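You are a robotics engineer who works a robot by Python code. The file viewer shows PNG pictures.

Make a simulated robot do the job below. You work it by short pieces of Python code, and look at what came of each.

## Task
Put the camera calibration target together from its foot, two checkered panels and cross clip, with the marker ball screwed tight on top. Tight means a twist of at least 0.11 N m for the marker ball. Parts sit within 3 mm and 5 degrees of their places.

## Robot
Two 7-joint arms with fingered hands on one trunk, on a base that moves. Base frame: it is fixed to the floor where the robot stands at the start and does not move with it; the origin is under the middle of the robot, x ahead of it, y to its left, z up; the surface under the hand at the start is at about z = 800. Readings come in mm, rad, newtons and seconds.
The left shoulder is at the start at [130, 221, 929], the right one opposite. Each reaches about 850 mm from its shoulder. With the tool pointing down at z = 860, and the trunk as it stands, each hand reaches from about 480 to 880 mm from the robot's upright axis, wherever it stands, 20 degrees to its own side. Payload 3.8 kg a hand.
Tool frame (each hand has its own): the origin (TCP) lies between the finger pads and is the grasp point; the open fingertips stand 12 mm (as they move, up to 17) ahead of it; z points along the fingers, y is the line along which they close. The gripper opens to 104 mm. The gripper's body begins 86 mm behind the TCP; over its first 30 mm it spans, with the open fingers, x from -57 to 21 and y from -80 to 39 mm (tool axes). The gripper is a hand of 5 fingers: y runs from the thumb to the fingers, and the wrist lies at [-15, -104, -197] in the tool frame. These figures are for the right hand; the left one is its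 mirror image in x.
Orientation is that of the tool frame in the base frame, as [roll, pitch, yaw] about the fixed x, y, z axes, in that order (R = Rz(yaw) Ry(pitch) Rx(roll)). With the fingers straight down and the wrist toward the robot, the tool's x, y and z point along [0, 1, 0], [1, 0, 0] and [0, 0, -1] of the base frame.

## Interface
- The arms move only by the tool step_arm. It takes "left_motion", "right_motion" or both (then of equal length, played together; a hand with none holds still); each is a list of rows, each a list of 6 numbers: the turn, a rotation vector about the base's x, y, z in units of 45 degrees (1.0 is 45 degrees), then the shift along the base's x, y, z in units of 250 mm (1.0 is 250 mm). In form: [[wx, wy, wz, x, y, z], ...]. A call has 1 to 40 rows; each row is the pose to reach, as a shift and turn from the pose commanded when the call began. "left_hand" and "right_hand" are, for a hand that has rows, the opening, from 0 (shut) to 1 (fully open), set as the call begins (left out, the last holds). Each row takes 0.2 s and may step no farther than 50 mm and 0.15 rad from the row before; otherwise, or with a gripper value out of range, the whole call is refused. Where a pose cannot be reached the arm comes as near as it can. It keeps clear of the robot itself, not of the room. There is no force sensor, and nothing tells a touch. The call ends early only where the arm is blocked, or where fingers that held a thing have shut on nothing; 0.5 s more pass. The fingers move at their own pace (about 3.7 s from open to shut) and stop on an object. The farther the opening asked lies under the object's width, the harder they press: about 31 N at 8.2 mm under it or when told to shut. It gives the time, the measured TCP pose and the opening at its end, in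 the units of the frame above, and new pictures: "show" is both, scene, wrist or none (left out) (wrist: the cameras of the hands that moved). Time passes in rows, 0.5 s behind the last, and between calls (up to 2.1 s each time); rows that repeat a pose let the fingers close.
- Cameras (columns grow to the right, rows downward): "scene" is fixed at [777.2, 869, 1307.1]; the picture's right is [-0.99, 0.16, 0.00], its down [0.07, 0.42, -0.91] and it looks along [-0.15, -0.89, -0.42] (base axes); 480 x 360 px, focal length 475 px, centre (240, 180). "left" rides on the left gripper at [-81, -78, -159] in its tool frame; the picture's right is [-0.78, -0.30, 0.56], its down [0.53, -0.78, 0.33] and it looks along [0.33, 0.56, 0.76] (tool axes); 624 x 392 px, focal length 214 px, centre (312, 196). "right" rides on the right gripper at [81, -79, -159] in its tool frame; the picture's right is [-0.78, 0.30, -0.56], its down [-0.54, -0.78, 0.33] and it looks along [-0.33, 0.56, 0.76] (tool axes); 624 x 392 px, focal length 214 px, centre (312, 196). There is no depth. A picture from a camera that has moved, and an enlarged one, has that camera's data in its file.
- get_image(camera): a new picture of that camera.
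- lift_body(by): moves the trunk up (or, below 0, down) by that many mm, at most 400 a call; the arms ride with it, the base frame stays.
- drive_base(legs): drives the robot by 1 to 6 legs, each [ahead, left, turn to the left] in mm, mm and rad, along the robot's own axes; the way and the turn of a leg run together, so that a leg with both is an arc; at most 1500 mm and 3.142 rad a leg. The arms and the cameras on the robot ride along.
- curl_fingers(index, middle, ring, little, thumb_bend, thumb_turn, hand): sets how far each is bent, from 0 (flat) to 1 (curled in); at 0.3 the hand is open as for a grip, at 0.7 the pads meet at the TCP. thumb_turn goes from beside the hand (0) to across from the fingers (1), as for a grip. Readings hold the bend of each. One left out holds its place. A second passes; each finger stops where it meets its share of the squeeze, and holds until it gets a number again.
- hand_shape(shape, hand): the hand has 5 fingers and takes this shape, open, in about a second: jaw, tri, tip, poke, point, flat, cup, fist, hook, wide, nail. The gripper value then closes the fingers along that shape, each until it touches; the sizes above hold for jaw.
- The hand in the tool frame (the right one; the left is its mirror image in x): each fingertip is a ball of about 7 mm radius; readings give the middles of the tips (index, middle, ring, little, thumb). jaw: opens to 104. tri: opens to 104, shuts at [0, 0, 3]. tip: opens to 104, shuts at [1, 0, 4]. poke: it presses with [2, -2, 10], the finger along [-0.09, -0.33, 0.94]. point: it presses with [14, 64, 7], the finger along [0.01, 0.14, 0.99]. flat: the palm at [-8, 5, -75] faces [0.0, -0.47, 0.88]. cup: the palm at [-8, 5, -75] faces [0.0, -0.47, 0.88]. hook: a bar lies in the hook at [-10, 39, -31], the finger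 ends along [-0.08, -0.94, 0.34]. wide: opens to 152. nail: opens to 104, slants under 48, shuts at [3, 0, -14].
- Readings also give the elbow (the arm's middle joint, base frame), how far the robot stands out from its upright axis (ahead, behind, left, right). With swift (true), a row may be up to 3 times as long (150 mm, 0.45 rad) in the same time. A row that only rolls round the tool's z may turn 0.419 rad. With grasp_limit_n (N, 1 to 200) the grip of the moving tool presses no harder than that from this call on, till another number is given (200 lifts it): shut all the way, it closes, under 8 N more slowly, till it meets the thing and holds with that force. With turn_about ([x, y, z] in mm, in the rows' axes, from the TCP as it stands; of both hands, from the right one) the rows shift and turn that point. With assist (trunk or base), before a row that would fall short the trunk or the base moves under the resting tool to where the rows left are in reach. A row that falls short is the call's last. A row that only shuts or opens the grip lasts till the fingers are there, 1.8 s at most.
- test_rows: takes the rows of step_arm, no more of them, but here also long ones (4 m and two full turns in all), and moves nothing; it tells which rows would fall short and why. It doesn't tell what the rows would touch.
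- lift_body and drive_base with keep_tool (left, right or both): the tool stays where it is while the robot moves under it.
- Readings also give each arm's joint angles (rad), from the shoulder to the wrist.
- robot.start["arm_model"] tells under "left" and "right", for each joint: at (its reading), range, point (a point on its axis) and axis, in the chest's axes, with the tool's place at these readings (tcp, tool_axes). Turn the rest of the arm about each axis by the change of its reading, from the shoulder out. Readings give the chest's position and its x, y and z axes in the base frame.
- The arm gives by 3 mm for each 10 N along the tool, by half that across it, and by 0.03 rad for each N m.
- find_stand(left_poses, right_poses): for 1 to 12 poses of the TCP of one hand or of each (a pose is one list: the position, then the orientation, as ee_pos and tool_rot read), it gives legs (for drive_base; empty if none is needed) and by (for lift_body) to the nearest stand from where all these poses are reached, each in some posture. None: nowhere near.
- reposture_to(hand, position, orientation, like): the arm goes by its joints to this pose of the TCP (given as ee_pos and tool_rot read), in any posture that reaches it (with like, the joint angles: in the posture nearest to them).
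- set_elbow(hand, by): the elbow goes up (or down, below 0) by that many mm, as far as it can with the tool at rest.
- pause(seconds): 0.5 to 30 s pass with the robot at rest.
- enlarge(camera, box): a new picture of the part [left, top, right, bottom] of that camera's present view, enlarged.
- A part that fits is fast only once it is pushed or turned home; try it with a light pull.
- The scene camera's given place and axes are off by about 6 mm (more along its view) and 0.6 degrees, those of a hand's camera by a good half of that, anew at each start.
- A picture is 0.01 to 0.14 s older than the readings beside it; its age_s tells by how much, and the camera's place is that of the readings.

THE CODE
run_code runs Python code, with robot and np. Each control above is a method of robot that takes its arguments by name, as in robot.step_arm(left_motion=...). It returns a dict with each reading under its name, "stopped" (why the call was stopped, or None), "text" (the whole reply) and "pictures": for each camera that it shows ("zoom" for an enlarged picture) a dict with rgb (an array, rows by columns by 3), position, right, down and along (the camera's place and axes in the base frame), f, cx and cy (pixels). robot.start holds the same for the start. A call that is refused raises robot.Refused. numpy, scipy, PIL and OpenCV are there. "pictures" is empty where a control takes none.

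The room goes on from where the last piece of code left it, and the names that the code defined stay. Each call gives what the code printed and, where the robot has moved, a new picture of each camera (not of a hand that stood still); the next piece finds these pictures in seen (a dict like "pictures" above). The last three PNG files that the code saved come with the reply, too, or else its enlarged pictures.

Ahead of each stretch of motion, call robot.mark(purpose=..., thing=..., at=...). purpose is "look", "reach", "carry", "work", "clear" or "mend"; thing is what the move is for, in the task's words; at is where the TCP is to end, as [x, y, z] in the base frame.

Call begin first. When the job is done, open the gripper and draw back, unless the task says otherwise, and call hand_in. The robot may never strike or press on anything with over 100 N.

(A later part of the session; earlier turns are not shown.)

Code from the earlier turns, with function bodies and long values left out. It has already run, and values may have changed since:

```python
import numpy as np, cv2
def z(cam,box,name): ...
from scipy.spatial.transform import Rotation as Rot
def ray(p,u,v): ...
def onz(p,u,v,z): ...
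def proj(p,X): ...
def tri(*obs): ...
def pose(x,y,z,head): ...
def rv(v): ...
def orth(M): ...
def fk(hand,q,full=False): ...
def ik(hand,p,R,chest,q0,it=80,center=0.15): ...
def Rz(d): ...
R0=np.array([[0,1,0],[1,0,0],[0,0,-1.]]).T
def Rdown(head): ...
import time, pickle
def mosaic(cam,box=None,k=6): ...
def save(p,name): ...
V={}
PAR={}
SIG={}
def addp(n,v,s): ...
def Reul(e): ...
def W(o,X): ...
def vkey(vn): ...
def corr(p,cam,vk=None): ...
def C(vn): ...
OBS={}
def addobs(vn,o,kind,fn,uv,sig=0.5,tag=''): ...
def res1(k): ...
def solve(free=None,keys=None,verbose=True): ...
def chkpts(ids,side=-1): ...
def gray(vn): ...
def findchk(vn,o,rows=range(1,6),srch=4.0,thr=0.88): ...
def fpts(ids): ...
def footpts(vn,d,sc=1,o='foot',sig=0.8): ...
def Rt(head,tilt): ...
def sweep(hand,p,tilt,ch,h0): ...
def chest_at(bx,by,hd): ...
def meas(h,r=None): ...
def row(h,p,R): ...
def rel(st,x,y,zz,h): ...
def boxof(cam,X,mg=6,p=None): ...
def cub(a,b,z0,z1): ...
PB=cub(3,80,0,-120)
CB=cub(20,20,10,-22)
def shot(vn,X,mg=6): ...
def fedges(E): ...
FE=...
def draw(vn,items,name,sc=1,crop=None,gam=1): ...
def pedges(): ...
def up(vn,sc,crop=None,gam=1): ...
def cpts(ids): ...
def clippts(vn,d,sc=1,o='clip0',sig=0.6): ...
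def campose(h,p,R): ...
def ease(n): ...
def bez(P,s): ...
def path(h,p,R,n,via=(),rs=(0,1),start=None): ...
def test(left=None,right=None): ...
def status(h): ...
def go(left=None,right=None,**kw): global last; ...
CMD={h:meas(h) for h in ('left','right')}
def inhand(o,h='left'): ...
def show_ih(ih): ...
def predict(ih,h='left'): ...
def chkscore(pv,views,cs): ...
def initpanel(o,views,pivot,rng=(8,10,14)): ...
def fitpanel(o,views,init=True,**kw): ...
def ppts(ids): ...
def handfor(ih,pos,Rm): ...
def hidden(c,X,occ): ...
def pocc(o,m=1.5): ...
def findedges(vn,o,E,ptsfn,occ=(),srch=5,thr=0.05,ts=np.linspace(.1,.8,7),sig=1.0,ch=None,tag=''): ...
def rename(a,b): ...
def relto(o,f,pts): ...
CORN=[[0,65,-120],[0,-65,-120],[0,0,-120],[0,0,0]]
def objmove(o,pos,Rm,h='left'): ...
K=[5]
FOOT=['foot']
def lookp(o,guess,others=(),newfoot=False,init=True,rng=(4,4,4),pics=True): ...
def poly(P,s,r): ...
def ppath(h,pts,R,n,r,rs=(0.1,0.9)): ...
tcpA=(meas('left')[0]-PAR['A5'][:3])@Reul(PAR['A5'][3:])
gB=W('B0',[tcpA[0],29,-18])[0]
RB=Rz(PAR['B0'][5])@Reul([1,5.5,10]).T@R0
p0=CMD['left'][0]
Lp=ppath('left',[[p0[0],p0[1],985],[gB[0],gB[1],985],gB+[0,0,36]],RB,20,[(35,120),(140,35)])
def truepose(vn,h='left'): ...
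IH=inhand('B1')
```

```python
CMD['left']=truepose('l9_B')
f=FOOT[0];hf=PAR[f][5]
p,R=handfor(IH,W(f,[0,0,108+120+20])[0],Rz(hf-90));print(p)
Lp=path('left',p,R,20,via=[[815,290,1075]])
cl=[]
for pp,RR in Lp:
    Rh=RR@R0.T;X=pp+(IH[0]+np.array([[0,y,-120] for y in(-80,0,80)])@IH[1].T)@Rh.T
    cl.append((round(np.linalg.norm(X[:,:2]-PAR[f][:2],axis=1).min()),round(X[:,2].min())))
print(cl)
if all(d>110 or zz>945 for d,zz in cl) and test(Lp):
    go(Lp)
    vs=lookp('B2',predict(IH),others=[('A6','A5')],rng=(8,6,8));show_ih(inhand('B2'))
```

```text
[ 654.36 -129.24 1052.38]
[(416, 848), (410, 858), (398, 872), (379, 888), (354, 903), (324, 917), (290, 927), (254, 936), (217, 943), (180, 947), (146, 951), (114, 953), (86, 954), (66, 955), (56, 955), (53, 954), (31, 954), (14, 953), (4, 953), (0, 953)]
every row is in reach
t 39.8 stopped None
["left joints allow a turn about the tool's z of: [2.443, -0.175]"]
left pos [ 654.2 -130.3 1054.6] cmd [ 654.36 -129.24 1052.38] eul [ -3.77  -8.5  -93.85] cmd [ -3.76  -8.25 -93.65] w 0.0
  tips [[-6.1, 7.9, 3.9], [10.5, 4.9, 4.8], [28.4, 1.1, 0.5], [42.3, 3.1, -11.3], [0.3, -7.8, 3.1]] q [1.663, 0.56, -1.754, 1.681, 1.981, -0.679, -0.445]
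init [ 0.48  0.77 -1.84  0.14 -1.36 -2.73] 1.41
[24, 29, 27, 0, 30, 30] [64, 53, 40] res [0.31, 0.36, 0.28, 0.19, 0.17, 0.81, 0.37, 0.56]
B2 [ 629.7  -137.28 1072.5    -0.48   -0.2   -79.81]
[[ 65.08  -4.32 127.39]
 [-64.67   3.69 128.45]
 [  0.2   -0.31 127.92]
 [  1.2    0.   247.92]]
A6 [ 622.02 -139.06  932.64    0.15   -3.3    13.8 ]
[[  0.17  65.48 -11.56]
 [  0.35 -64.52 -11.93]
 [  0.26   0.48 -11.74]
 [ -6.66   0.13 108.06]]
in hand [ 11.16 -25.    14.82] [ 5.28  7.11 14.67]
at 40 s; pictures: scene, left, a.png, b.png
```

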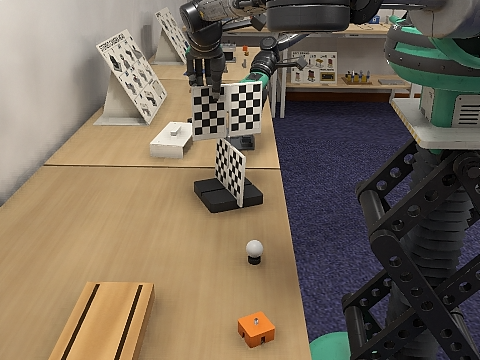

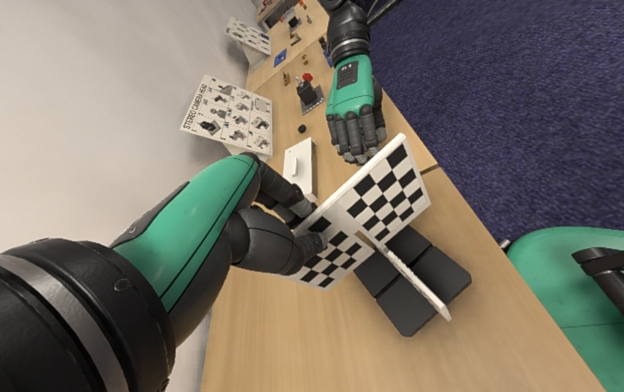

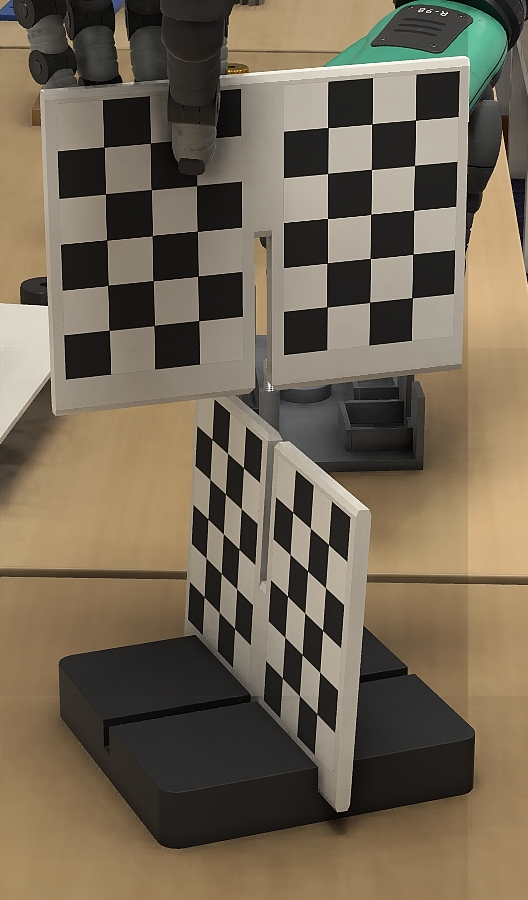

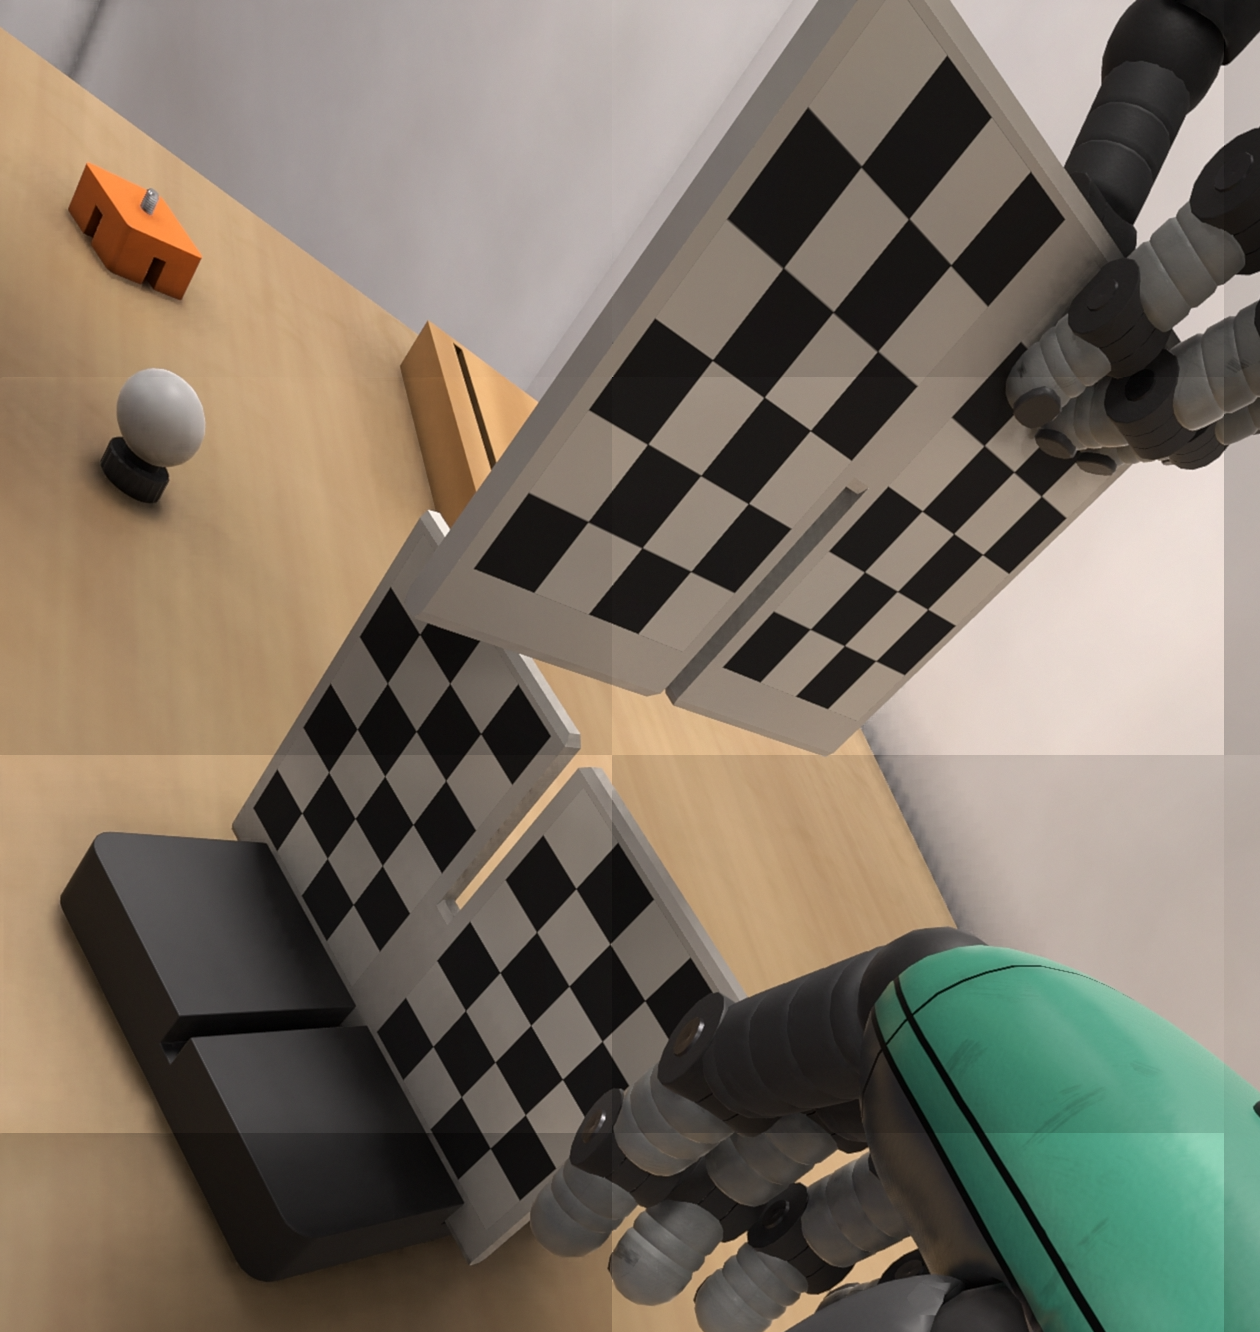

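```python
def addobs(vn,o,kind,fn,uv,sig=0.5,tag=''):
    if V[vn]['cam']!='scene' and vkey(vn) not in PAR: addp(vkey(vn),np.zeros(6),[.8,.8,.8,.15,.15,.15])
    OBS[(vn,o,kind,tag)]=(fn,np.array(uv,float),sig)
for n in SIG:
    if n.startswith('v_') and n not in('v_l0','v_r0'): SIG[n]=np.array([.8,.8,.8,.15,.15,.15])
t0=time.time();solve(verbose=False);print(time.time()-t0)
for n in PAR:
    if n[:2] in('c_','v_'): print(n,PAR[n])
f=FOOT[0];hf=PAR[f][5];print(PAR[f]);print(relto('B2',f,CORN));root=relto('A6',f,[[0,0,-60]])[0];print(root)
p1,R1=objmove('B2',W(f,[root[0],0.2,108+120+6])[0],Rz(hf-90))
p2,R2=objmove('B2',W(f,[root[0],0.3,48+120+5])[0],Rz(hf-90))
Lp=ppath('left',[p1,p2],R2,10,[(4,4)],rs=(0,0.2))
if test(Lp):
    go(Lp)
    vs=lookp('B3',np.r_[W(f,[root[0],0.3,173])[0],0,0,hf-90],others=[('A7','A6')]);show_ih(inhand('B3'))
    print(relto('A7',f,[[0,0,-60]]))
```

```text
0.9967606067657471
c_scene [ 5.86 -2.39  0.74  0.59  0.3  -0.66]
c_left [ 0.71  0.84  2.28 -0.23 -0.23  0.13]
c_right [ 0.88  1.11 -4.9  -0.11 -0.08 -0.33]
v_l0 [ 0.34  0.83 -1.05  0.07 -0.05  0.08]
v_r0 [-1.86  0.17 -0.87  0.08  0.14 -0.08]
v_l1 [ 0.39  0.19 -0.15  0.07 -0.    0.04]
v_r1 [-0.09  0.33  0.42 -0.04  0.04 -0.06]
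v_l2 [ 0.59 -0.05  0.67 -0.06 -0.04  0.1 ]
v_r2 [-0.29  0.06 -0.87 -0.05  0.03  0.01]
v_l3 [ 0.13  0.75  0.02  0.11  0.03 -0.02]
v_l4 [-0.44  0.15 -0.2   0.08 -0.01 -0.02]
v_l5 [-0.48  0.02  0.27 -0.17  0.01  0.09]
v_r3 [-0.09  0.13 -0.07 -0.02  0.02 -0.01]
v_r4 [ 0.05  0.11  0.07 -0.01  0.01  0.01]
v_r5 [ 0.22  0.42  0.03  0.01 -0.07  0.04]
v_l6 [ 0.27 -1.51 -0.41 -0.15 -0.1   0.03]
v_r6 [ 0.53  0.03 -0.42 -0.06 -0.12  0.07]
v_l7 [ 0.22 -0.15 -0.73 -0.08  0.02  0.01]
v_r7 [ 0.24 -0.32  0.5   0.07 -0.05 -0.  ]
v_l8 [-1.11  0.47 -0.09  0.04 -0.03 -0.08]
v_l9 [ 0.46  0.13  0.73  0.09  0.11 -0.17]
v_r8 [-0.38 -0.72  0.31  0.04  0.05 -0.07]
[ 627.6  -137.37  824.47   -0.02    0.01   13.91]
[[ 65.5   -3.54 127.54]
 [-64.23   4.82 128.69]
 [  0.64   0.64 128.11]
 [  1.77   1.63 248.1 ]]
[-3.12  0.68 48.31]
every row is in reach
t 42.1 stopped None
["left joints allow a turn about the tool's z of: [2.443, 0.0]"]
left pos [ 651.8 -130.9  975.3] cmd [ 649.67 -129.93  977.52] eul [ -3.35  -7.76 -90.46] cmd [ -3.39  -7.6  -90.02] w 0.0
  tips [[-6.1, 7.9, 3.9], [10.5, 4.9, 4.8], [28.4, 1.1, 0.5], [42.3, 3.1, -11.3], [0.3, -7.8, 3.1]] q [1.583, 0.522, -1.871, 1.665, 1.841, -0.515, -0.36]
init [ 1.96  0.01 -2.12 -1.1  -0.42 -1.07] 1.33
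[24, 28, 24, 0, 18, 15] [42, 58, 38] res [0.22, 2.27, 0.22, 0.28, 0.46, 0.64, 0.37, 1.16]
B3 [ 624.94 -137.27  995.5    -0.06   -0.11  -77.08]
[[ 62.29  -0.63  50.97]
 [-67.69   1.61  51.09]
 [ -2.7    0.49  51.03]
 [ -2.59   0.66 171.03]]
A7 [ 620.55 -138.08  932.75   -0.05   -3.42   13.38]
[[  0.77  65.85 -11.53]
 [ -0.44 -64.15 -11.48]
 [  0.16   0.85 -11.5 ]
 [ -7.03   0.96 108.28]]
in hand [  9.25 -27.88  17.53] [ 5.02  6.64 13.9 ]
[[-3.43  0.91 48.39]]
at 42 s; pictures: scene, left, a.png, b.png
```

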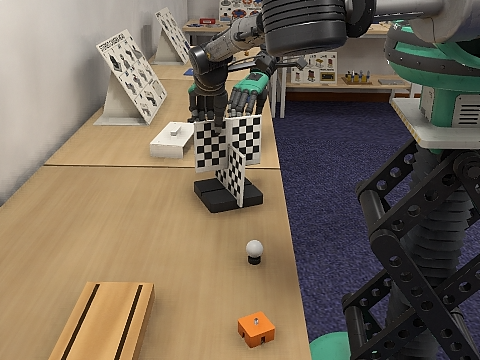

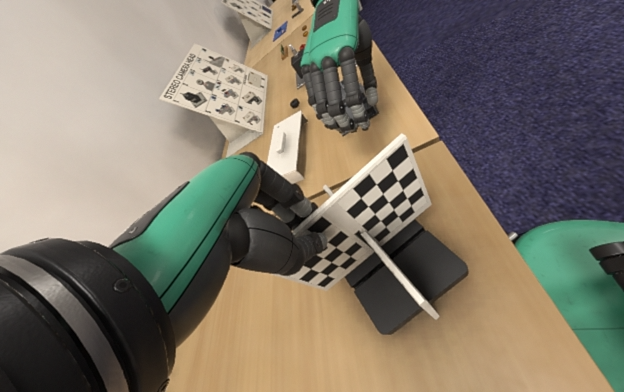

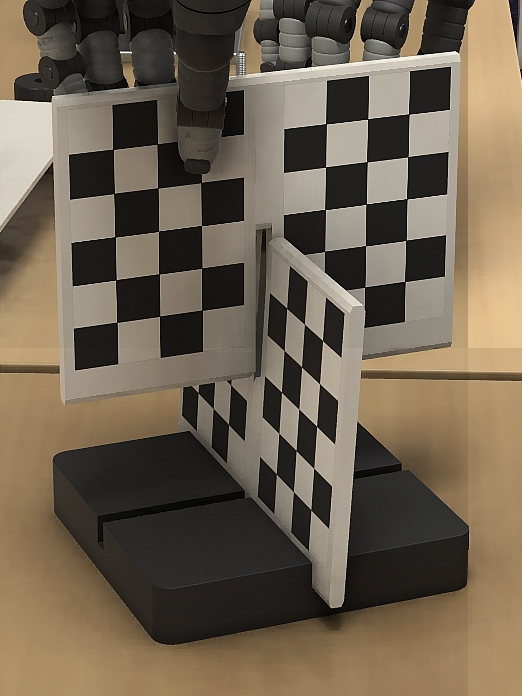

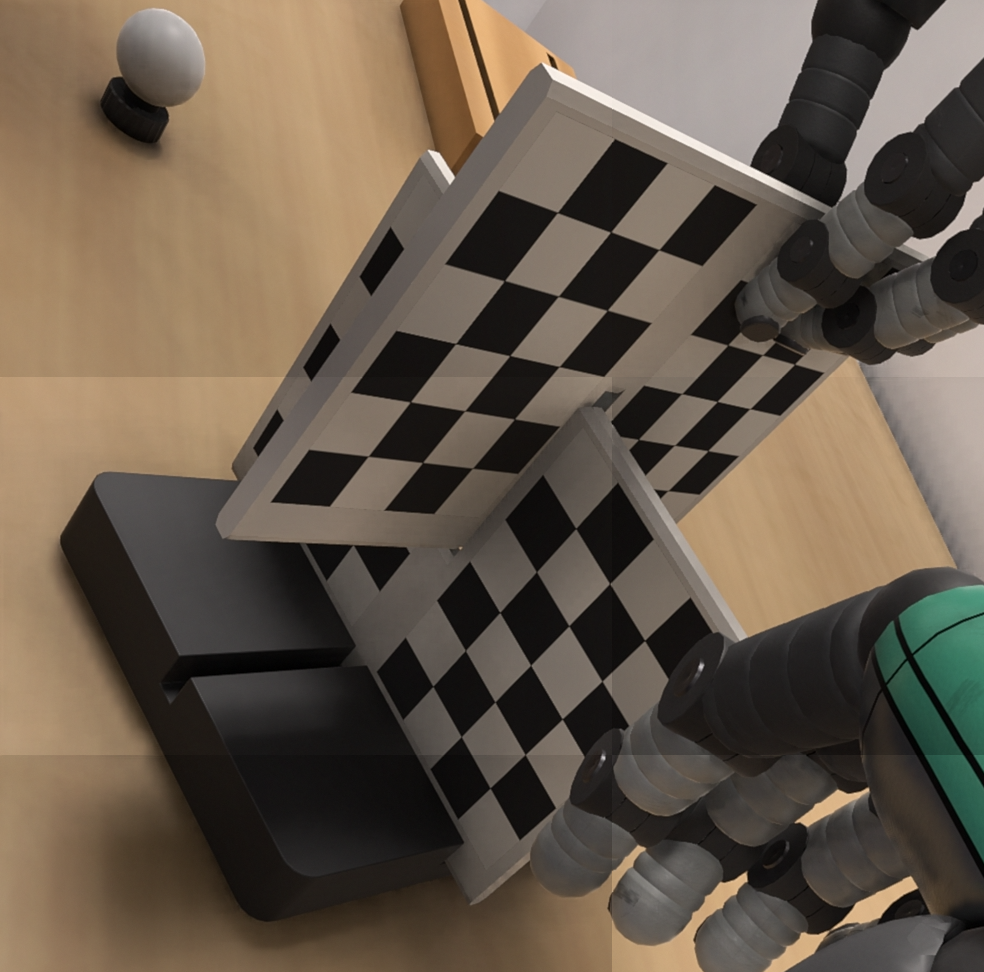

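```python
def refit(vs,os,f):
    for it in range(3):
        n=[findchk(v,a) for a in os for v in vs];m=[findedges(v,f,FE,fpts,[pocc(a) for a in os],srch=7 if it==0 else 3) for v in vs]
        solve(os+[vkey(v) for v in vs if vkey(v) in PAR]+[f],verbose=it==2)
    for a in os: print(a);print(relto(a,f,CORN))
print(vs,[k for k in OBS if k[0][:2] in('l8','l9')])
```

```text
['l9_P', 's9_P', 'r9_P'] [('l8_B', 'B0', 'pt', ''), ('l9_B', 'B1', 'pt', ''), ('l8_P', 'B2', 'pt', ''), ('l8_P', 'foot7', 'ln', 'L'), ('l9_P', 'B3', 'pt', ''), ('l9_P', 'foot7', 'ln', 'L')]
at 42 s; pictures: none, as the robot has not moved
```

```python
rename('l8_B','l108_B');rename('l9_B','l109_B');K[0]=10
for k in [k for k in OBS if k[0] in vs and k[1]=='foot7']: del OBS[k]
addp('foot9',PAR['foot7'],[5,5,.2,.02,.02,3]);FOOT[0]='foot9'
refit(vs,['B3','A7'],'foot9')
solve(verbose=False)
for n in ('c_scene','c_left','c_right','foot','foot7','foot9','A7','B3'): print(n,PAR[n])
f='foot9'
for a in ('B3','A7'): print(relto(a,f,CORN))
print(relto('A7',f,[[0,0,-60]]))
```

```text
B3 [ 625.7  -137.67  995.49   -0.04    0.05  -76.83] +- [0.06 0.31 0.11 0.03 0.05 0.06]
A7 [ 620.98 -138.4   932.63   -0.04   -3.29   13.81] +- [0.09 0.29 0.13 0.05 0.07 0.06]
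v_l9 [-0.43 -0.27 -0.13 -0.01 -0.03 -0.07] +- [0.18 0.27 0.28 0.05 0.05 0.04]
v_r9 [-0.11 -0.24  0.14  0.08 -0.   -0.12] +- [0.27 0.4  0.21 0.06 0.04 0.05]
foot9 [ 627.41 -137.57  824.41   -0.03    0.01   14.  ] +- [0.08 0.3  0.13 0.02 0.02 0.07]
l9_P/B3 24 0.10; s9_P/B3 28 0.12; r9_P/B3 24 0.17; s9_P/A7 18 0.12; r9_P/A7 15 0.16; l9_P/foot9L 59 0.37; s9_P/foot9L 54 0.37; r9_P/foot9L 38 0.38
B3
[[ 63.23  -0.54  51.05]
 [-66.76   1.33  51.1 ]
 [ -1.77   0.4   51.08]
 [ -1.72   0.22 171.07]]
A7
[[  0.66  65.65 -11.59]
 [  0.25 -64.35 -11.57]
 [  0.46   0.65 -11.58]
 [ -6.46   0.69 108.22]]
c_scene [ 4.61 -3.98  0.89  0.5   0.37 -0.6 ]
c_left [ 0.06  0.79  2.18 -0.19 -0.26  0.22]
c_right [ 0.15  0.34 -4.4  -0.1  -0.01 -0.25]
foot [ 627.41 -137.18  824.47   -0.01   -0.     13.77]
foot7 [ 627.56 -137.09  824.45   -0.02    0.01   13.78]
foot9 [ 627.45 -137.02  824.52   -0.03    0.01   13.87]
A7 [ 620.96 -137.95  932.63    0.02   -3.34   13.74]
B3 [ 625.62 -137.31  995.44    0.01    0.11  -76.94]
[[ 63.17  -0.56  50.95]
 [-66.81   1.28  50.9 ]
 [ -1.82   0.36  50.92]
 [ -1.87   0.08 170.92]]
[[  0.62  65.69 -11.64]
 [  0.33 -64.31 -11.74]
 [  0.48   0.69 -11.69]
 [ -6.55   0.61 108.1 ]]
[[-3.03  0.65 48.21]]
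at 42 s; pictures: none, as the robot has not moved
```

```python
hf=PAR[f][5]
p1,_=objmove('B3',W(f,[-2.6,0.3,120+46])[0],Rz(hf-90))
p2,_=objmove('B3',W(f,[-0.3,0.2,120+25])[0],Rz(hf-90))
p3,R3=objmove('B3',W(f,[0,0.1,120+3.5])[0],Rz(hf-90))
Lp=ppath('left',[p1,p2,p3],R3,9,[(2,2),(5,5)],rs=(0,0.3))
go(Lp)
vs=lookp('B4',np.r_[W(f,[0,0,123.5])[0],0,0,hf-90],others=[('A8','A5')],newfoot=True);show_ih(inhand('B4'))
```

```text
t 44.2 stopped None
["left joints allow a turn about the tool's z of: [2.443, 0.0]"]
left pos [ 653.5 -129.7  930. ] cmd [ 651.39 -129.16  930.09] eul [ -3.29  -7.58 -89.34] cmd [ -3.37  -7.71 -89.21] w 0.0
  tips [[-6.1, 7.9, 3.9], [11.0, 5.4, 3.3], [28.4, 1.1, 0.5], [42.3, 3.1, -11.3], [0.3, -7.8, 3.1]] q [1.506, 0.494, -1.916, 1.607, 1.813, -0.436, -0.387]
init [-1.24  2.21  2.9   1.1  -0.7  -0.1 ] 1.16
[24, 21, 15, 11, 15, 15] [26, 33, 31] res [0.16, 0.23, 0.33, 0.25, 0.19, 0.62, 0.46, 0.91, 0.37]
foot11 [ 627.37 -137.18  824.55   -0.03    0.01   13.7 ]
B4 [ 626.36 -135.25  948.99    0.04   -0.25  -76.46]
[[ 64.54   1.42   4.5 ]
 [-65.46   1.78   4.39]
 [ -0.46   1.6    4.45]
 [ -0.56   2.05 124.45]]
A8 [ 625.22 -136.14  932.79    0.02   -0.91   13.63]
[[  0.13  66.56 -11.69]
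 [ -0.02 -63.44 -11.8 ]
 [  0.06   1.56 -11.74]
 [ -1.87   1.46 108.24]]
in hand [  7.7  -28.2   16.54] [ 4.96  6.4  13.36]
at 44 s; pictures: scene, left, a.png, b.png
```

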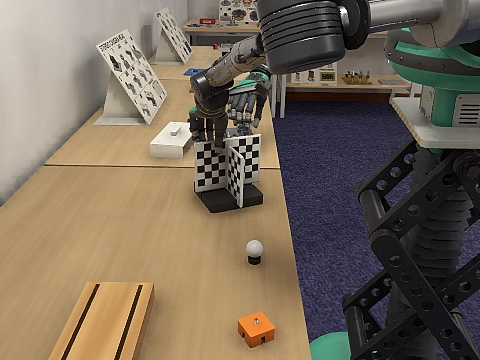

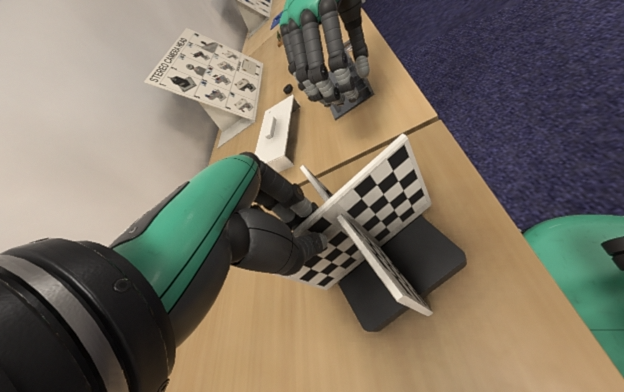

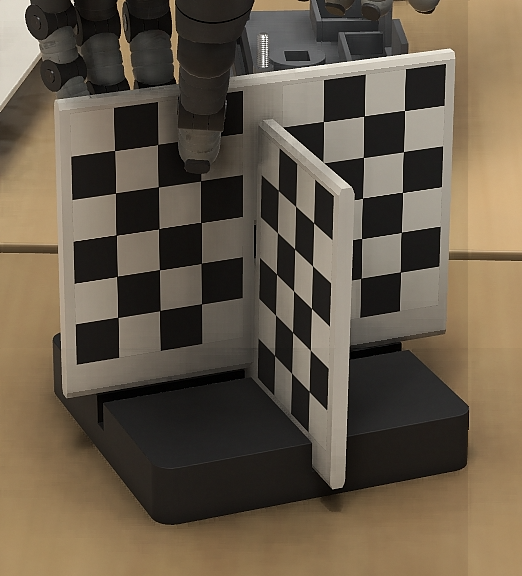

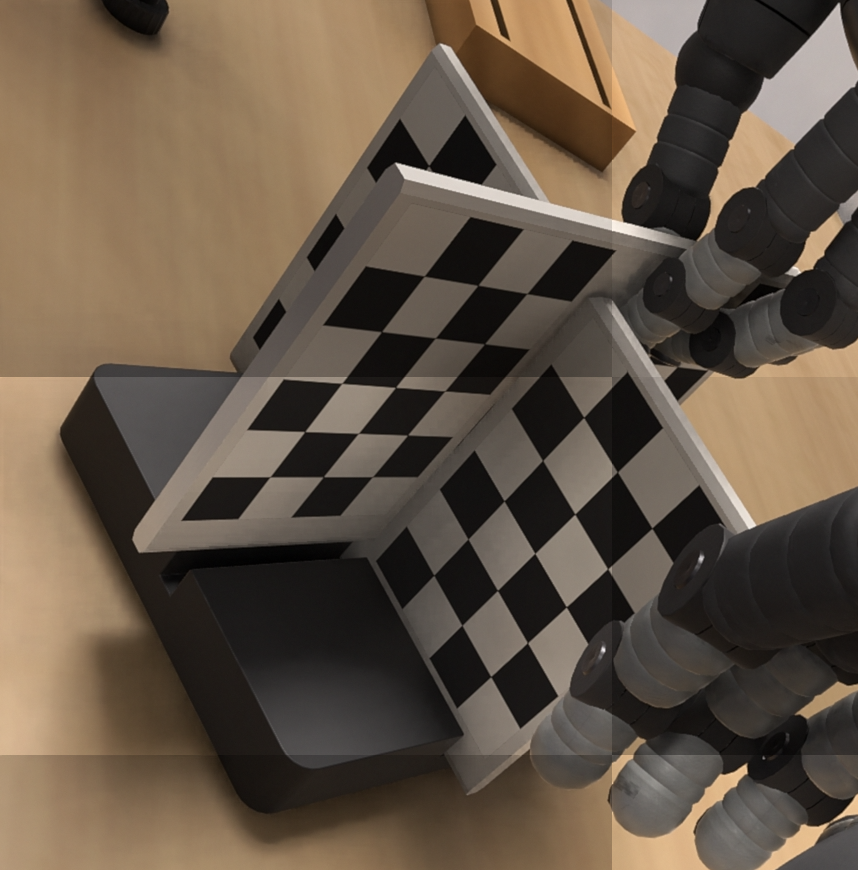

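```python
f=FOOT[0];hf=PAR[f][5]
p1,_=objmove('B4',W(f,[0.2,-0.3,120+2.5])[0],Rz(hf-90))
p2,R2=objmove('B4',W(f,[0.2,-0.2,120-4])[0],Rz(hf-90))
robot.mark(purpose='work',thing='checkered panel with the slot below',at=list(p2-[0,0,10]))
go(ppath('left',[p1,p2],R2,6,[(1,1)],rs=(0,0.3)))
vs=lookp('B5',np.r_[W(f,[0,0,116])[0],0,0,hf-90],others=[('A9','A5')],newfoot=True,pics=False);show_ih(inhand('B5'));save(V[vs[1]],'a.png')
```

```text
t 45.7 stopped None
["left joints allow a turn about the tool's z of: [1.745, 0.0]"]
left pos [ 653.8 -133.3  924.5] cmd [ 652.61 -131.02  921.62] eul [ -3.3   -7.81 -89.26] cmd [ -3.46  -7.48 -89.03] w 0.0
  tips [[-5.9, 6.6, 5.1], [11.0, 5.4, 3.3], [26.1, 2.4, -0.5], [42.3, 3.1, -11.3], [1.3, -8.4, 3.5]] q [1.489, 0.482, -1.909, 1.585, 1.815, -0.435, -0.4]
init [ 1.48  0.31  6.25  0.8  -0.97 -1.61] 1.1
[24, 24, 15, 18, 15, 16] [30, 27, 24] res [0.18, 0.15, 0.33, 0.18, 0.17, 0.19, 0.46, 0.26, 0.76]
foot12 [ 627.37 -137.18  824.5    -0.03    0.01   13.74]
B5 [ 627.93 -137.1   944.56    0.04   -0.2   -77.68]
[[ 65.62  -2.1    0.13]
 [-64.34   1.13   0.01]
 [  0.64  -0.49   0.07]
 [  0.53  -0.13 120.07]]
A9 [ 627.83 -137.22  932.63   -0.01    0.11   13.73]
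[[  0.24  64.84 -11.83]
 [  0.21 -65.16 -11.89]
 [  0.22  -0.16 -11.86]
 [  0.42  -0.21 108.14]]
in hand [  6.17 -26.99  17.88] [ 4.87  6.77 12.08]
at 46 s; pictures: scene, left, a.png
```

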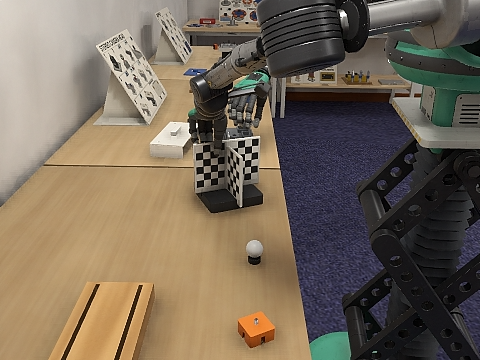

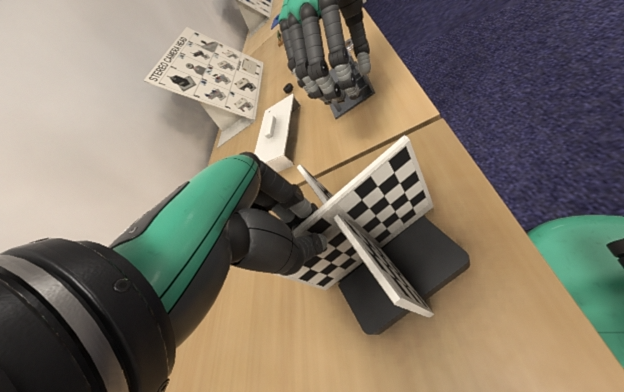

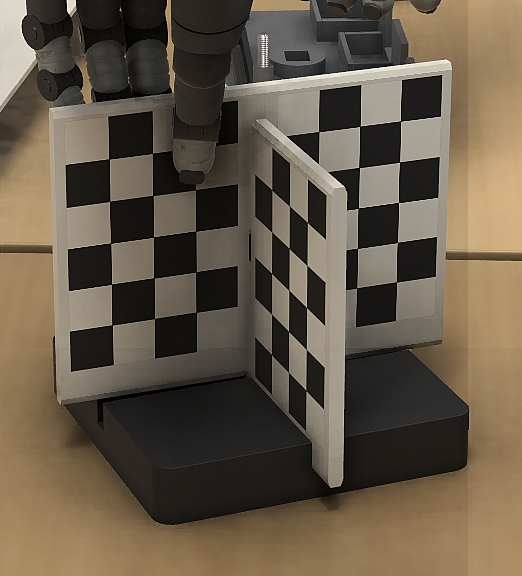

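```python
f=FOOT[0];hf=PAR[f][5]
p1,R1=objmove('B5',W(f,[0.3,0.0,120.07])[0],Rz(hf-90))
go(ppath('left',[p1+[0,0,3.5],p1+[0,0,-0.5]],R1,6,[(0.5,0.5)],rs=(0,0.5)))
vs=lookp('B6',np.r_[W(f,[0,0,117])[0],0,0,hf-90],others=[('A10','A9')],newfoot=True,pics=False);show_ih(inhand('B6'));save(V[vs[1]],'a.png')
```

```text
t 46.9 stopped None
["left joints allow a turn about the tool's z of: [1.92, 0.0]"]
left pos [ 653.3 -130.7  924.8] cmd [ 652.22 -130.24  921.1 ] eul [ -3.29  -7.58 -87.62] cmd [ -3.55  -7.29 -87.6 ] w 0.0
  tips [[-5.9, 6.6, 5.1], [11.2, 5.8, 3.5], [27.0, 2.4, -0.9], [42.3, 3.1, -11.3], [1.3, -8.4, 3.5]] q [1.51, 0.483, -1.936, 1.604, 1.775, -0.41, -0.325]
init [ 1.4   1.49  4.99  0.64 -1.43 -1.46] 1.09
[24, 24, 15, 18, 15, 15] [30, 28, 26] res [0.2, 0.16, 0.31, 0.16, 0.13, 0.18, 0.5, 0.53, 0.99]
foot13 [ 627.38 -137.18  824.51   -0.04    0.01   13.75]
B6 [ 627.86 -135.94  944.64   -0.03   -0.64  -77.87]
[[ 65.64  -2.09   0.12]
 [-64.31   1.59   0.16]
 [  0.66  -0.25   0.14]
 [  0.74   1.01 120.13]]
A10 [ 627.96 -136.54  932.81   -0.17    0.24   13.74]
[[  0.24  65.14 -11.84]
 [  0.21 -64.86 -11.54]
 [  0.23   0.14 -11.69]
 [  0.69   0.42 108.31]]
in hand [  6.76 -26.69  17.61] [ 4.53  6.26 10.19]
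at 47 s; pictures: scene, a.png
```

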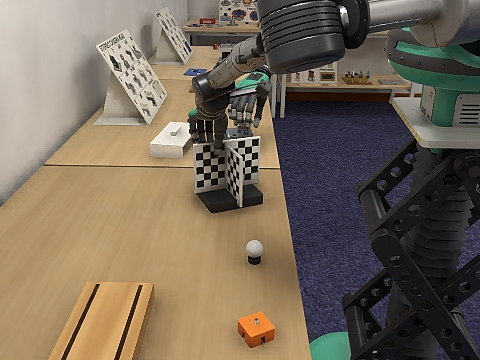

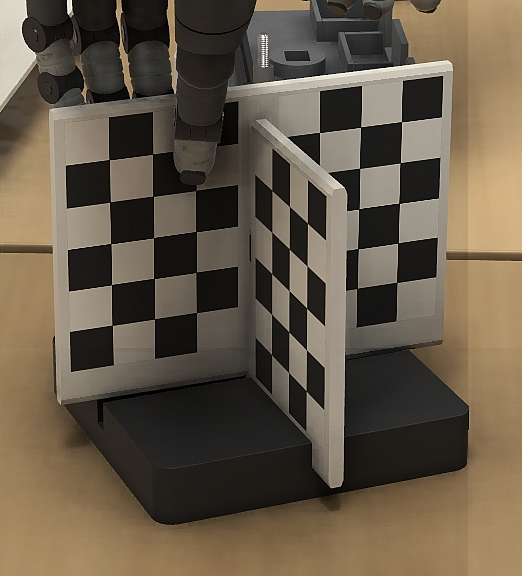

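```python
robot.mark(purpose='mend',thing='checkered panel with the slot below',at=list(meas('left')[0]+[0,0,3]))
go(path('left',CMD['left'][0]+[0,0,6],CMD['left'][1],3))
vs=lookp('B7',PAR['B6']+[0,0,2,0,0,1],others=[('A11','A9')],newfoot=True,pics=False);show_ih(inhand('B7'));save(V[vs[1]],'a.png')
```

```text
t 47.9 stopped None
["left joints allow a turn about the tool's z of: [1.92, 0.0]"]
left pos [ 654.2 -129.1  924.8] cmd [ 652.22 -130.24  927.1 ] eul [ -3.52  -7.41 -87.71] cmd [ -3.55  -7.29 -87.6 ] w 0.0
  tips [[-5.9, 6.6, 5.1], [11.2, 5.8, 3.5], [27.0, 2.4, -0.9], [42.3, 3.1, -11.3], [1.3, -8.4, 3.5]] q [1.513, 0.489, -1.934, 1.609, 1.773, -0.415, -0.319]
init [ 1.65  1.69  1.75  0.05 -1.51 -1.54] 1.09
[24, 24, 15, 17, 15, 15] [28, 31, 27] res [0.11, 0.19, 0.26, 0.17, 0.19, 0.45, 0.3, 1.01, 0.15]
foot14 [ 627.34 -137.12  824.47   -0.04    0.01   13.73]
B7 [ 628.26 -134.1   945.89   -0.41   -1.36  -78.6 ]
[[ 65.58  -2.76   1.  ]
 [-64.31   2.56   1.91]
 [  0.63  -0.1    1.46]
 [  1.59   2.64 121.42]]
A11 [ 628.46 -134.82  933.42   -0.67    0.71   13.73]
[[  0.15  65.57 -11.75]
 [  0.16 -64.42 -10.31]
 [  0.16   0.58 -11.03]
 [  1.61   1.91 108.96]]
in hand [  6.65 -27.32  18.76] [4.26 5.38 9.5 ]
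at 48 s; pictures: scene, a.png
```

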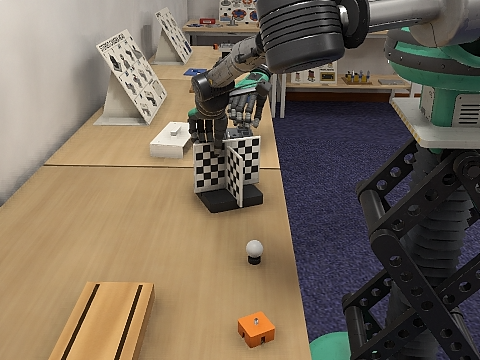

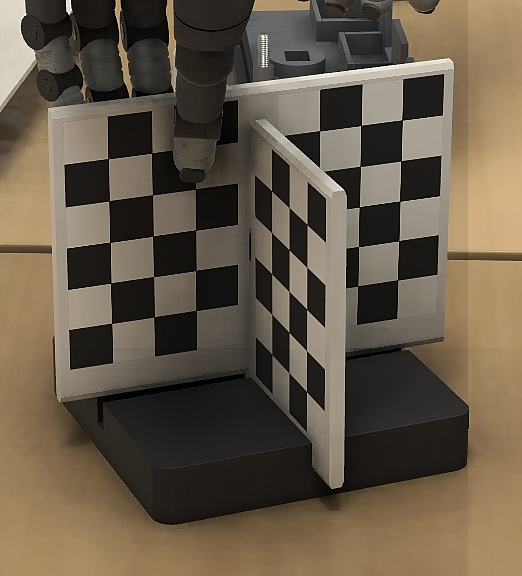

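```python
f=FOOT[0];hf=PAR[f][5]
p1,R1=objmove('B7',W(f,[0.2,0.0,122.5])[0],Rz(hf-90+0.3))
P1=path('left',p1,R1,3);P2=path('left',p1-[0,0,6],R1,3,start=P1[-1])
go(P1+P2)
vs=lookp('B8',np.r_[W(f,[0,0,118])[0],0,0,hf-90],others=[('A12','A9')],newfoot=True,pics=False);show_ih(inhand('B8'));save(V[vs[1]],'a.png')
```

```text
t 49.4 stopped None
["left joints allow a turn about the tool's z of: [0.0, 0.0]"]
left pos [ 652.7 -131.4  924.4] cmd [ 651.27 -131.42  922.37] eul [ -3.11  -5.87 -85.1 ] cmd [ -3.35  -5.88 -84.98] w 0.0
  tips [[-5.9, 6.6, 5.1], [11.2, 5.8, 3.5], [27.0, 2.4, -0.9], [42.3, 3.1, -11.3], [1.3, -8.4, 3.5]] q [1.587, 0.449, -2.019, 1.625, 1.702, -0.372, -0.15]
init [-0.24  0.86  4.48  2.06 -0.8   0.25] 1.08
[23, 24, 15, 18, 15, 16] [25, 28, 25] res [0.13, 0.15, 0.3, 0.15, 0.17, 0.19, 0.39, 0.9, 0.85]
foot15 [ 627.34 -137.42  824.48   -0.04    0.01   13.67]
B8 [ 626.34 -137.42  943.74    0.85   -0.48  -76.55]
[[ 65.78  -1.02   0.24]
 [-64.21  -0.54  -1.69]
 [  0.79  -0.78  -0.72]
 [ -0.99   0.14 119.26]]
A12 [ 627.7  -137.6   932.59    0.01    0.     13.71]
[[  0.24  64.76 -11.83]
 [  0.34 -65.24 -11.95]
 [  0.29  -0.24 -11.89]
 [  0.29  -0.34 108.11]]
in hand [  5.71 -27.77  17.37] [4.81 4.85 8.85]
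at 49 s; pictures: scene, a.png
```

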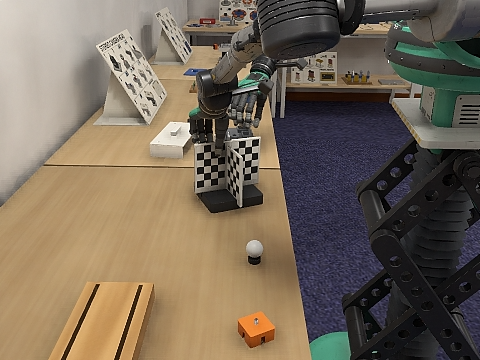

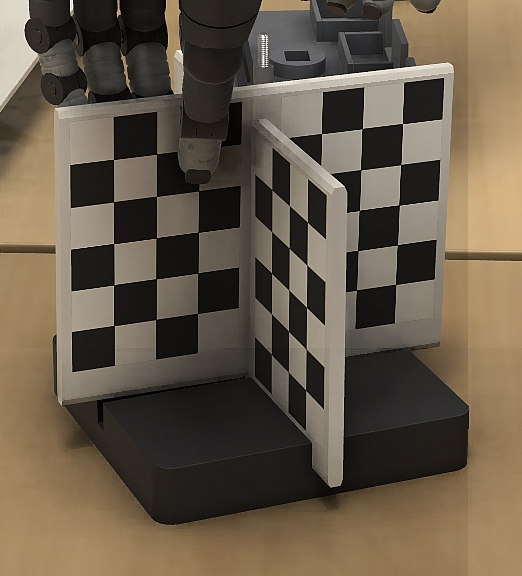

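```python
f=FOOT[0];hf=PAR[f][5]
p1,R1=objmove('B8',W(f,[0.0,0.5,120.8])[0],Rz(hf-90+0.6)@Reul([0.3,0.2,0]))
print(p1-CMD['left'][0])
P1=path('left',p1,R1,3);P2=path('left',p1-[0,0,5],R1,3,start=P1[-1])
go(P1+P2)
vs=lookp('B9',np.r_[W(f,[0,0,117])[0],0,0,hf-90],others=[('A13','A12')],newfoot=True,pics=False);show_ih(inhand('B9'));save(V[vs[1]],'a.png')
```

```text
[0.56 1.14 1.28]
t 51.0 stopped None
["left joints allow a turn about the tool's z of: [0.0, 0.0]"]
left pos [ 654.1 -130.3  918.3] cmd [ 651.83 -130.28  918.65] eul [ -3.8   -5.29 -84.15] cmd [ -4.    -5.28 -84.1 ] w 0.0
  tips [[-5.9, 6.6, 5.1], [11.2, 5.8, 3.5], [27.0, 2.4, -0.9], [42.3, 3.1, -11.3], [1.3, -8.4, 3.5]] q [1.578, 0.443, -2.023, 1.613, 1.696, -0.375, -0.134]
init [ 1.71  1.53 -2.28  0.11 -1.13  0.09] 1.02
[23, 22, 15, 19, 15, 16] [23, 22, 25] res [0.15, 0.12, 0.31, 0.2, 0.24, 0.36, 0.29, 0.85, 0.13]
foot16 [ 627.31 -137.19  824.44   -0.04    0.01   13.7 ]
B9 [ 627.66 -136.31  937.21    0.08   -0.27  -75.99]
[[ 65.73   0.56  -7.13]
 [-64.27  -0.15  -7.33]
 [  0.73   0.2   -7.23]
 [  0.54   0.68 112.77]]
A13 [ 627.56 -136.65  932.51    0.11    0.04   13.73]
[[  0.25  65.7  -11.75]
 [  0.32 -64.3  -12.11]
 [  0.28   0.7  -11.93]
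 [  0.35   0.38 108.07]]
in hand [  5.01 -28.08  16.7 ] [4.61 4.42 8.5 ]
at 51 s; pictures: scene, left, a.png
```

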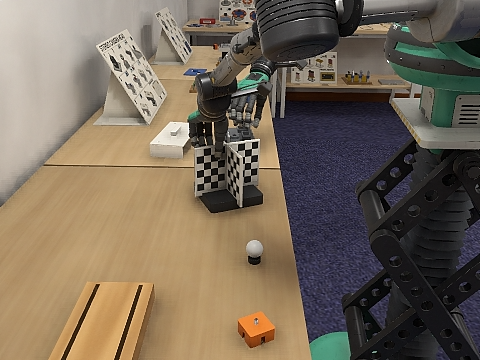

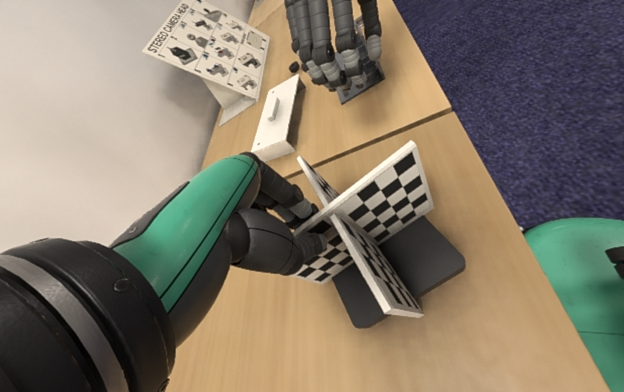

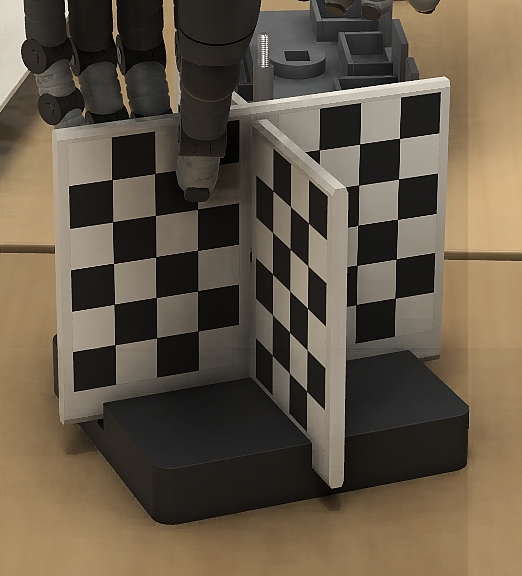

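```python
f=FOOT[0];hf=PAR[f][5]
p1,R1=objmove('B9',W(f,[0.3,0.1,108-3.5])[0],Rz(hf-90))
robot.mark(purpose='work',thing='checkered panel with the slot below',at=list(p1))
go(path('left',p1,R1,4))
vs=lookp('B10',np.r_[W(f,[0,0,108])[0],0,0,hf-90],others=[('A14','A12')],newfoot=True,init=False);show_ih(inhand('B10'))
```

```text
t 52.2 stopped None
["left joints allow a turn about the tool's z of: [0.0, 0.0]"]
left pos [ 652.  -131.5  913.9] cmd [ 651.72 -130.97  910.34] eul [ -3.8   -5.52 -84.71] cmd [ -4.12  -5.02 -84.4 ] w 0.0
  tips [[-5.9, 6.6, 5.1], [11.2, 5.8, 3.5], [27.8, 3.1, -1.0], [42.3, 3.1, -11.3], [0.0, -8.4, 2.8]] q [1.555, 0.438, -2.012, 1.595, 1.705, -0.375, -0.166]
[22, 23, 15, 20, 15, 18] [23, 21, 25] res [0.16, 0.16, 0.41, 0.15, 0.33, 0.25, 0.48, 0.4, 0.88]
foot17 [ 627.32 -137.36  824.43   -0.05    0.01   13.67]
B10 [ 627.34 -137.67  932.57   -0.02    0.27  -76.25]
[[ 64.9    0.36 -11.88]
 [-65.1    0.18 -11.85]
 [ -0.1    0.27 -11.86]
 [ -0.07  -0.39 108.13]]
A14 [ 627.2  -137.53  932.59    0.04   -0.11   13.72]
[[  0.02  64.96 -11.74]
 [  0.13 -65.04 -11.94]
 [  0.08  -0.04 -11.84]
 [ -0.17  -0.22 108.16]]
in hand [  5.65 -26.28  16.5 ] [4.57 5.16 8.86]
at 52 s; pictures: scene, left, a.png, b.png
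```

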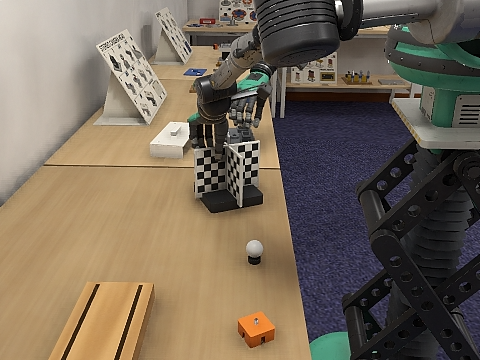

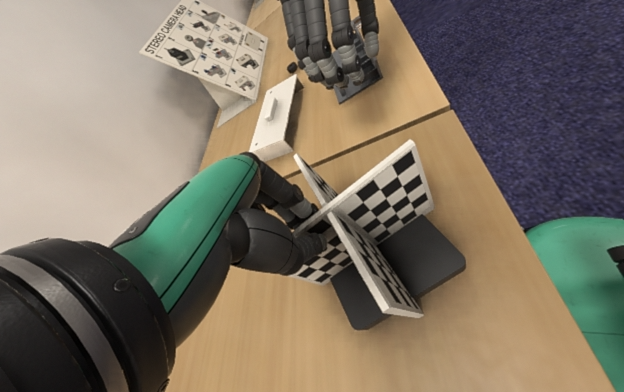

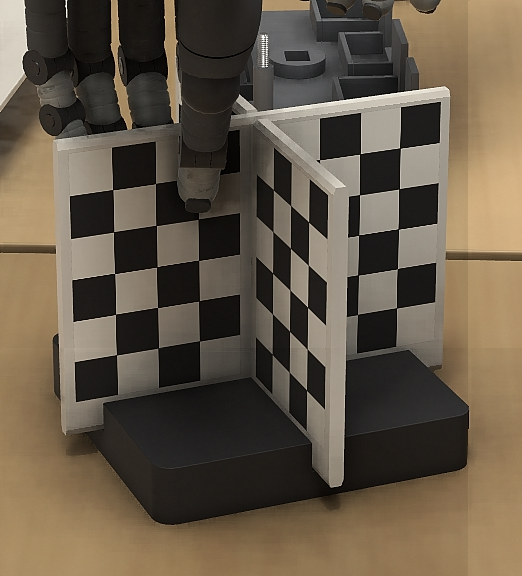

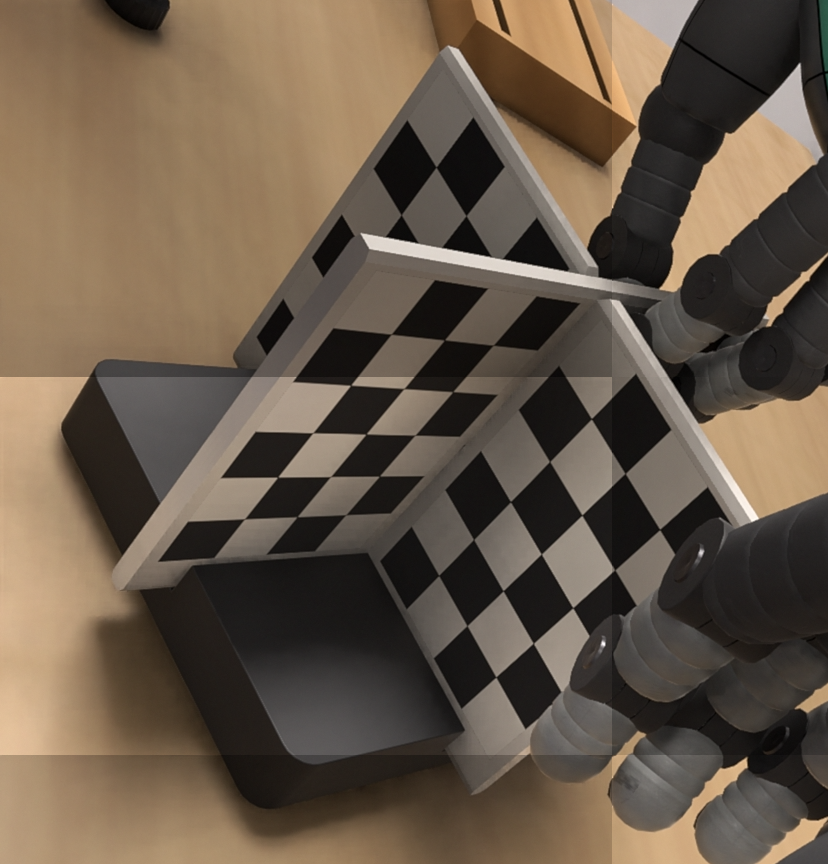

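```python
solve(verbose=False);print(PAR['clip0'],PAR['cd'],PAR[FOOT[0]])
robot.mark(purpose='clear',thing='checkered panel with the slot below',at=list(meas('left')[0]+[0,0,60]))
go(path('left',CMD['left'][0]+[0,0,3],CMD['left'][1],3),left_hand=0.2)
CMD['left']=meas('left');p0=CMD['left'][0]
hc=PAR['clip0'][5]-90
gC=PAR['clip0'][:3]+Rz(hc)@[0.5,-2.5,0]
robot.mark(purpose='reach',thing='cross clip',at=list(gC))
Lp=ppath('left',[[p0[0],p0[1],985],[gC[0],gC[1],950],gC+[0,0,42]],Rdown(hc),18,[(35,110),(200,60)])
if test(Lp):
    go(Lp,left_hand=0.4)
    last=robot.hand_shape(shape='tri',hand='left');status('left')
shot('l20_C',W('clip0',CB),10);save(V['l20_C'],'a.png')
```

```text
[650.74 326.87 822.94  -0.     0.    18.26] [20.88  3.44 13.72 21.27  9.33] [ 627.08 -137.17  824.45   -0.05    0.01   13.69]
t 54.0 stopped None
["left joints allow a turn about the tool's z of: [0.0, 0.0]"]
left pos [ 653.1 -131.1  911.2] cmd [ 651.72 -130.97  913.34] eul [ -3.8   -5.24 -84.67] cmd [ -4.12  -5.02 -84.4 ] w 17.9
  tips [[-6.0, 18.4, 3.7], [10.8, 18.0, 4.4], [28.1, 16.5, 0.3], [42.8, 18.8, -12.2], [0.6, -18.4, 3.1]] q [1.555, 0.44, -2.011, 1.597, 1.707, -0.379, -0.168]
every row is in reach
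Traceback (most recent call last):
  File "code46", line 11, in <module>
    go(Lp,left_hand=0.4)
    ~~^^^^^^^^^^^^^^^^^^
  File "code20", line 26, in go
    last=robot.step_arm(**kw)
Refused: row 8 steps farther than a row can; nothing moved
at 54 s; pictures: scene, left
```

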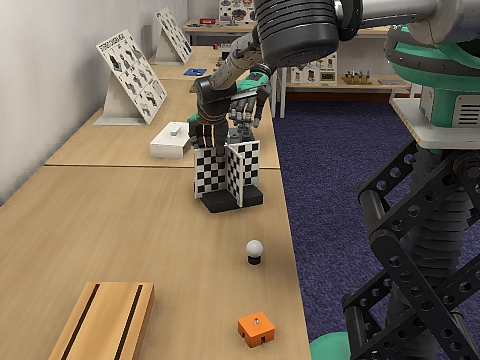

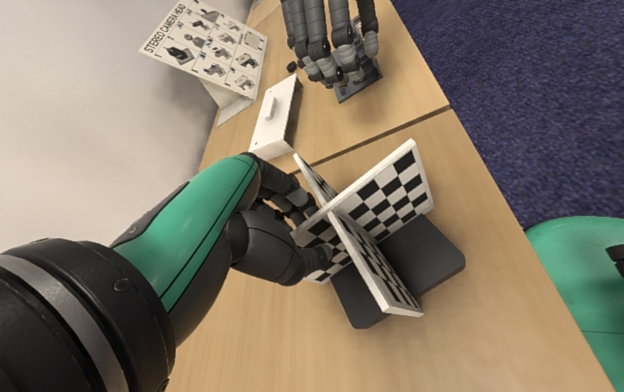

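```python
Lp=ppath('left',[[p0[0],p0[1],985],[gC[0],gC[1],950],gC+[0,0,42]],Rdown(hc),21,[(35,110),(200,60)])
if test(Lp):
    go(Lp,left_hand=0.35)
    last=robot.hand_shape(shape='tri',hand='left');status('left')
shot('l20_C',W('clip0',CB),10);save(V['l20_C'],'a.png')
```

```text
every row is in reach
t 58.5 stopped None
["left joints allow a turn about the tool's z of: [2.618, -0.349]"]
left pos [649.3 327.  865.3] cmd [648.52 325.61 864.94] eul [ -0.34   0.03 -71.84] cmd [  0.     0.   -71.74] w 33.2
  tips [[-5.7, 24.8, 4.2], [11.4, 25.3, 5.4], [27.7, 24.7, 0.4], [43.5, 27.1, -11.7], [0.2, -26.8, 3.4]] q [1.634, 1.665, -2.234, 1.862, 2.142, -0.604, -1.297]
left pos [649.3 326.7 865.6] cmd [648.52 325.61 864.94] eul [ -0.23   0.09 -71.78] cmd [  0.     0.   -71.74] w 96.8
  tips [[-8.5, 56.4, 2.8], [9.2, 58.1, 3.8], [25.2, -6.5, -52.0], [37.7, -9.0, -55.4], [0.2, -58.5, 2.5]] q [1.634, 1.665, -2.234, 1.864, 2.14, -0.604, -1.295]
at 60 s; pictures: scene, left, a.png
```

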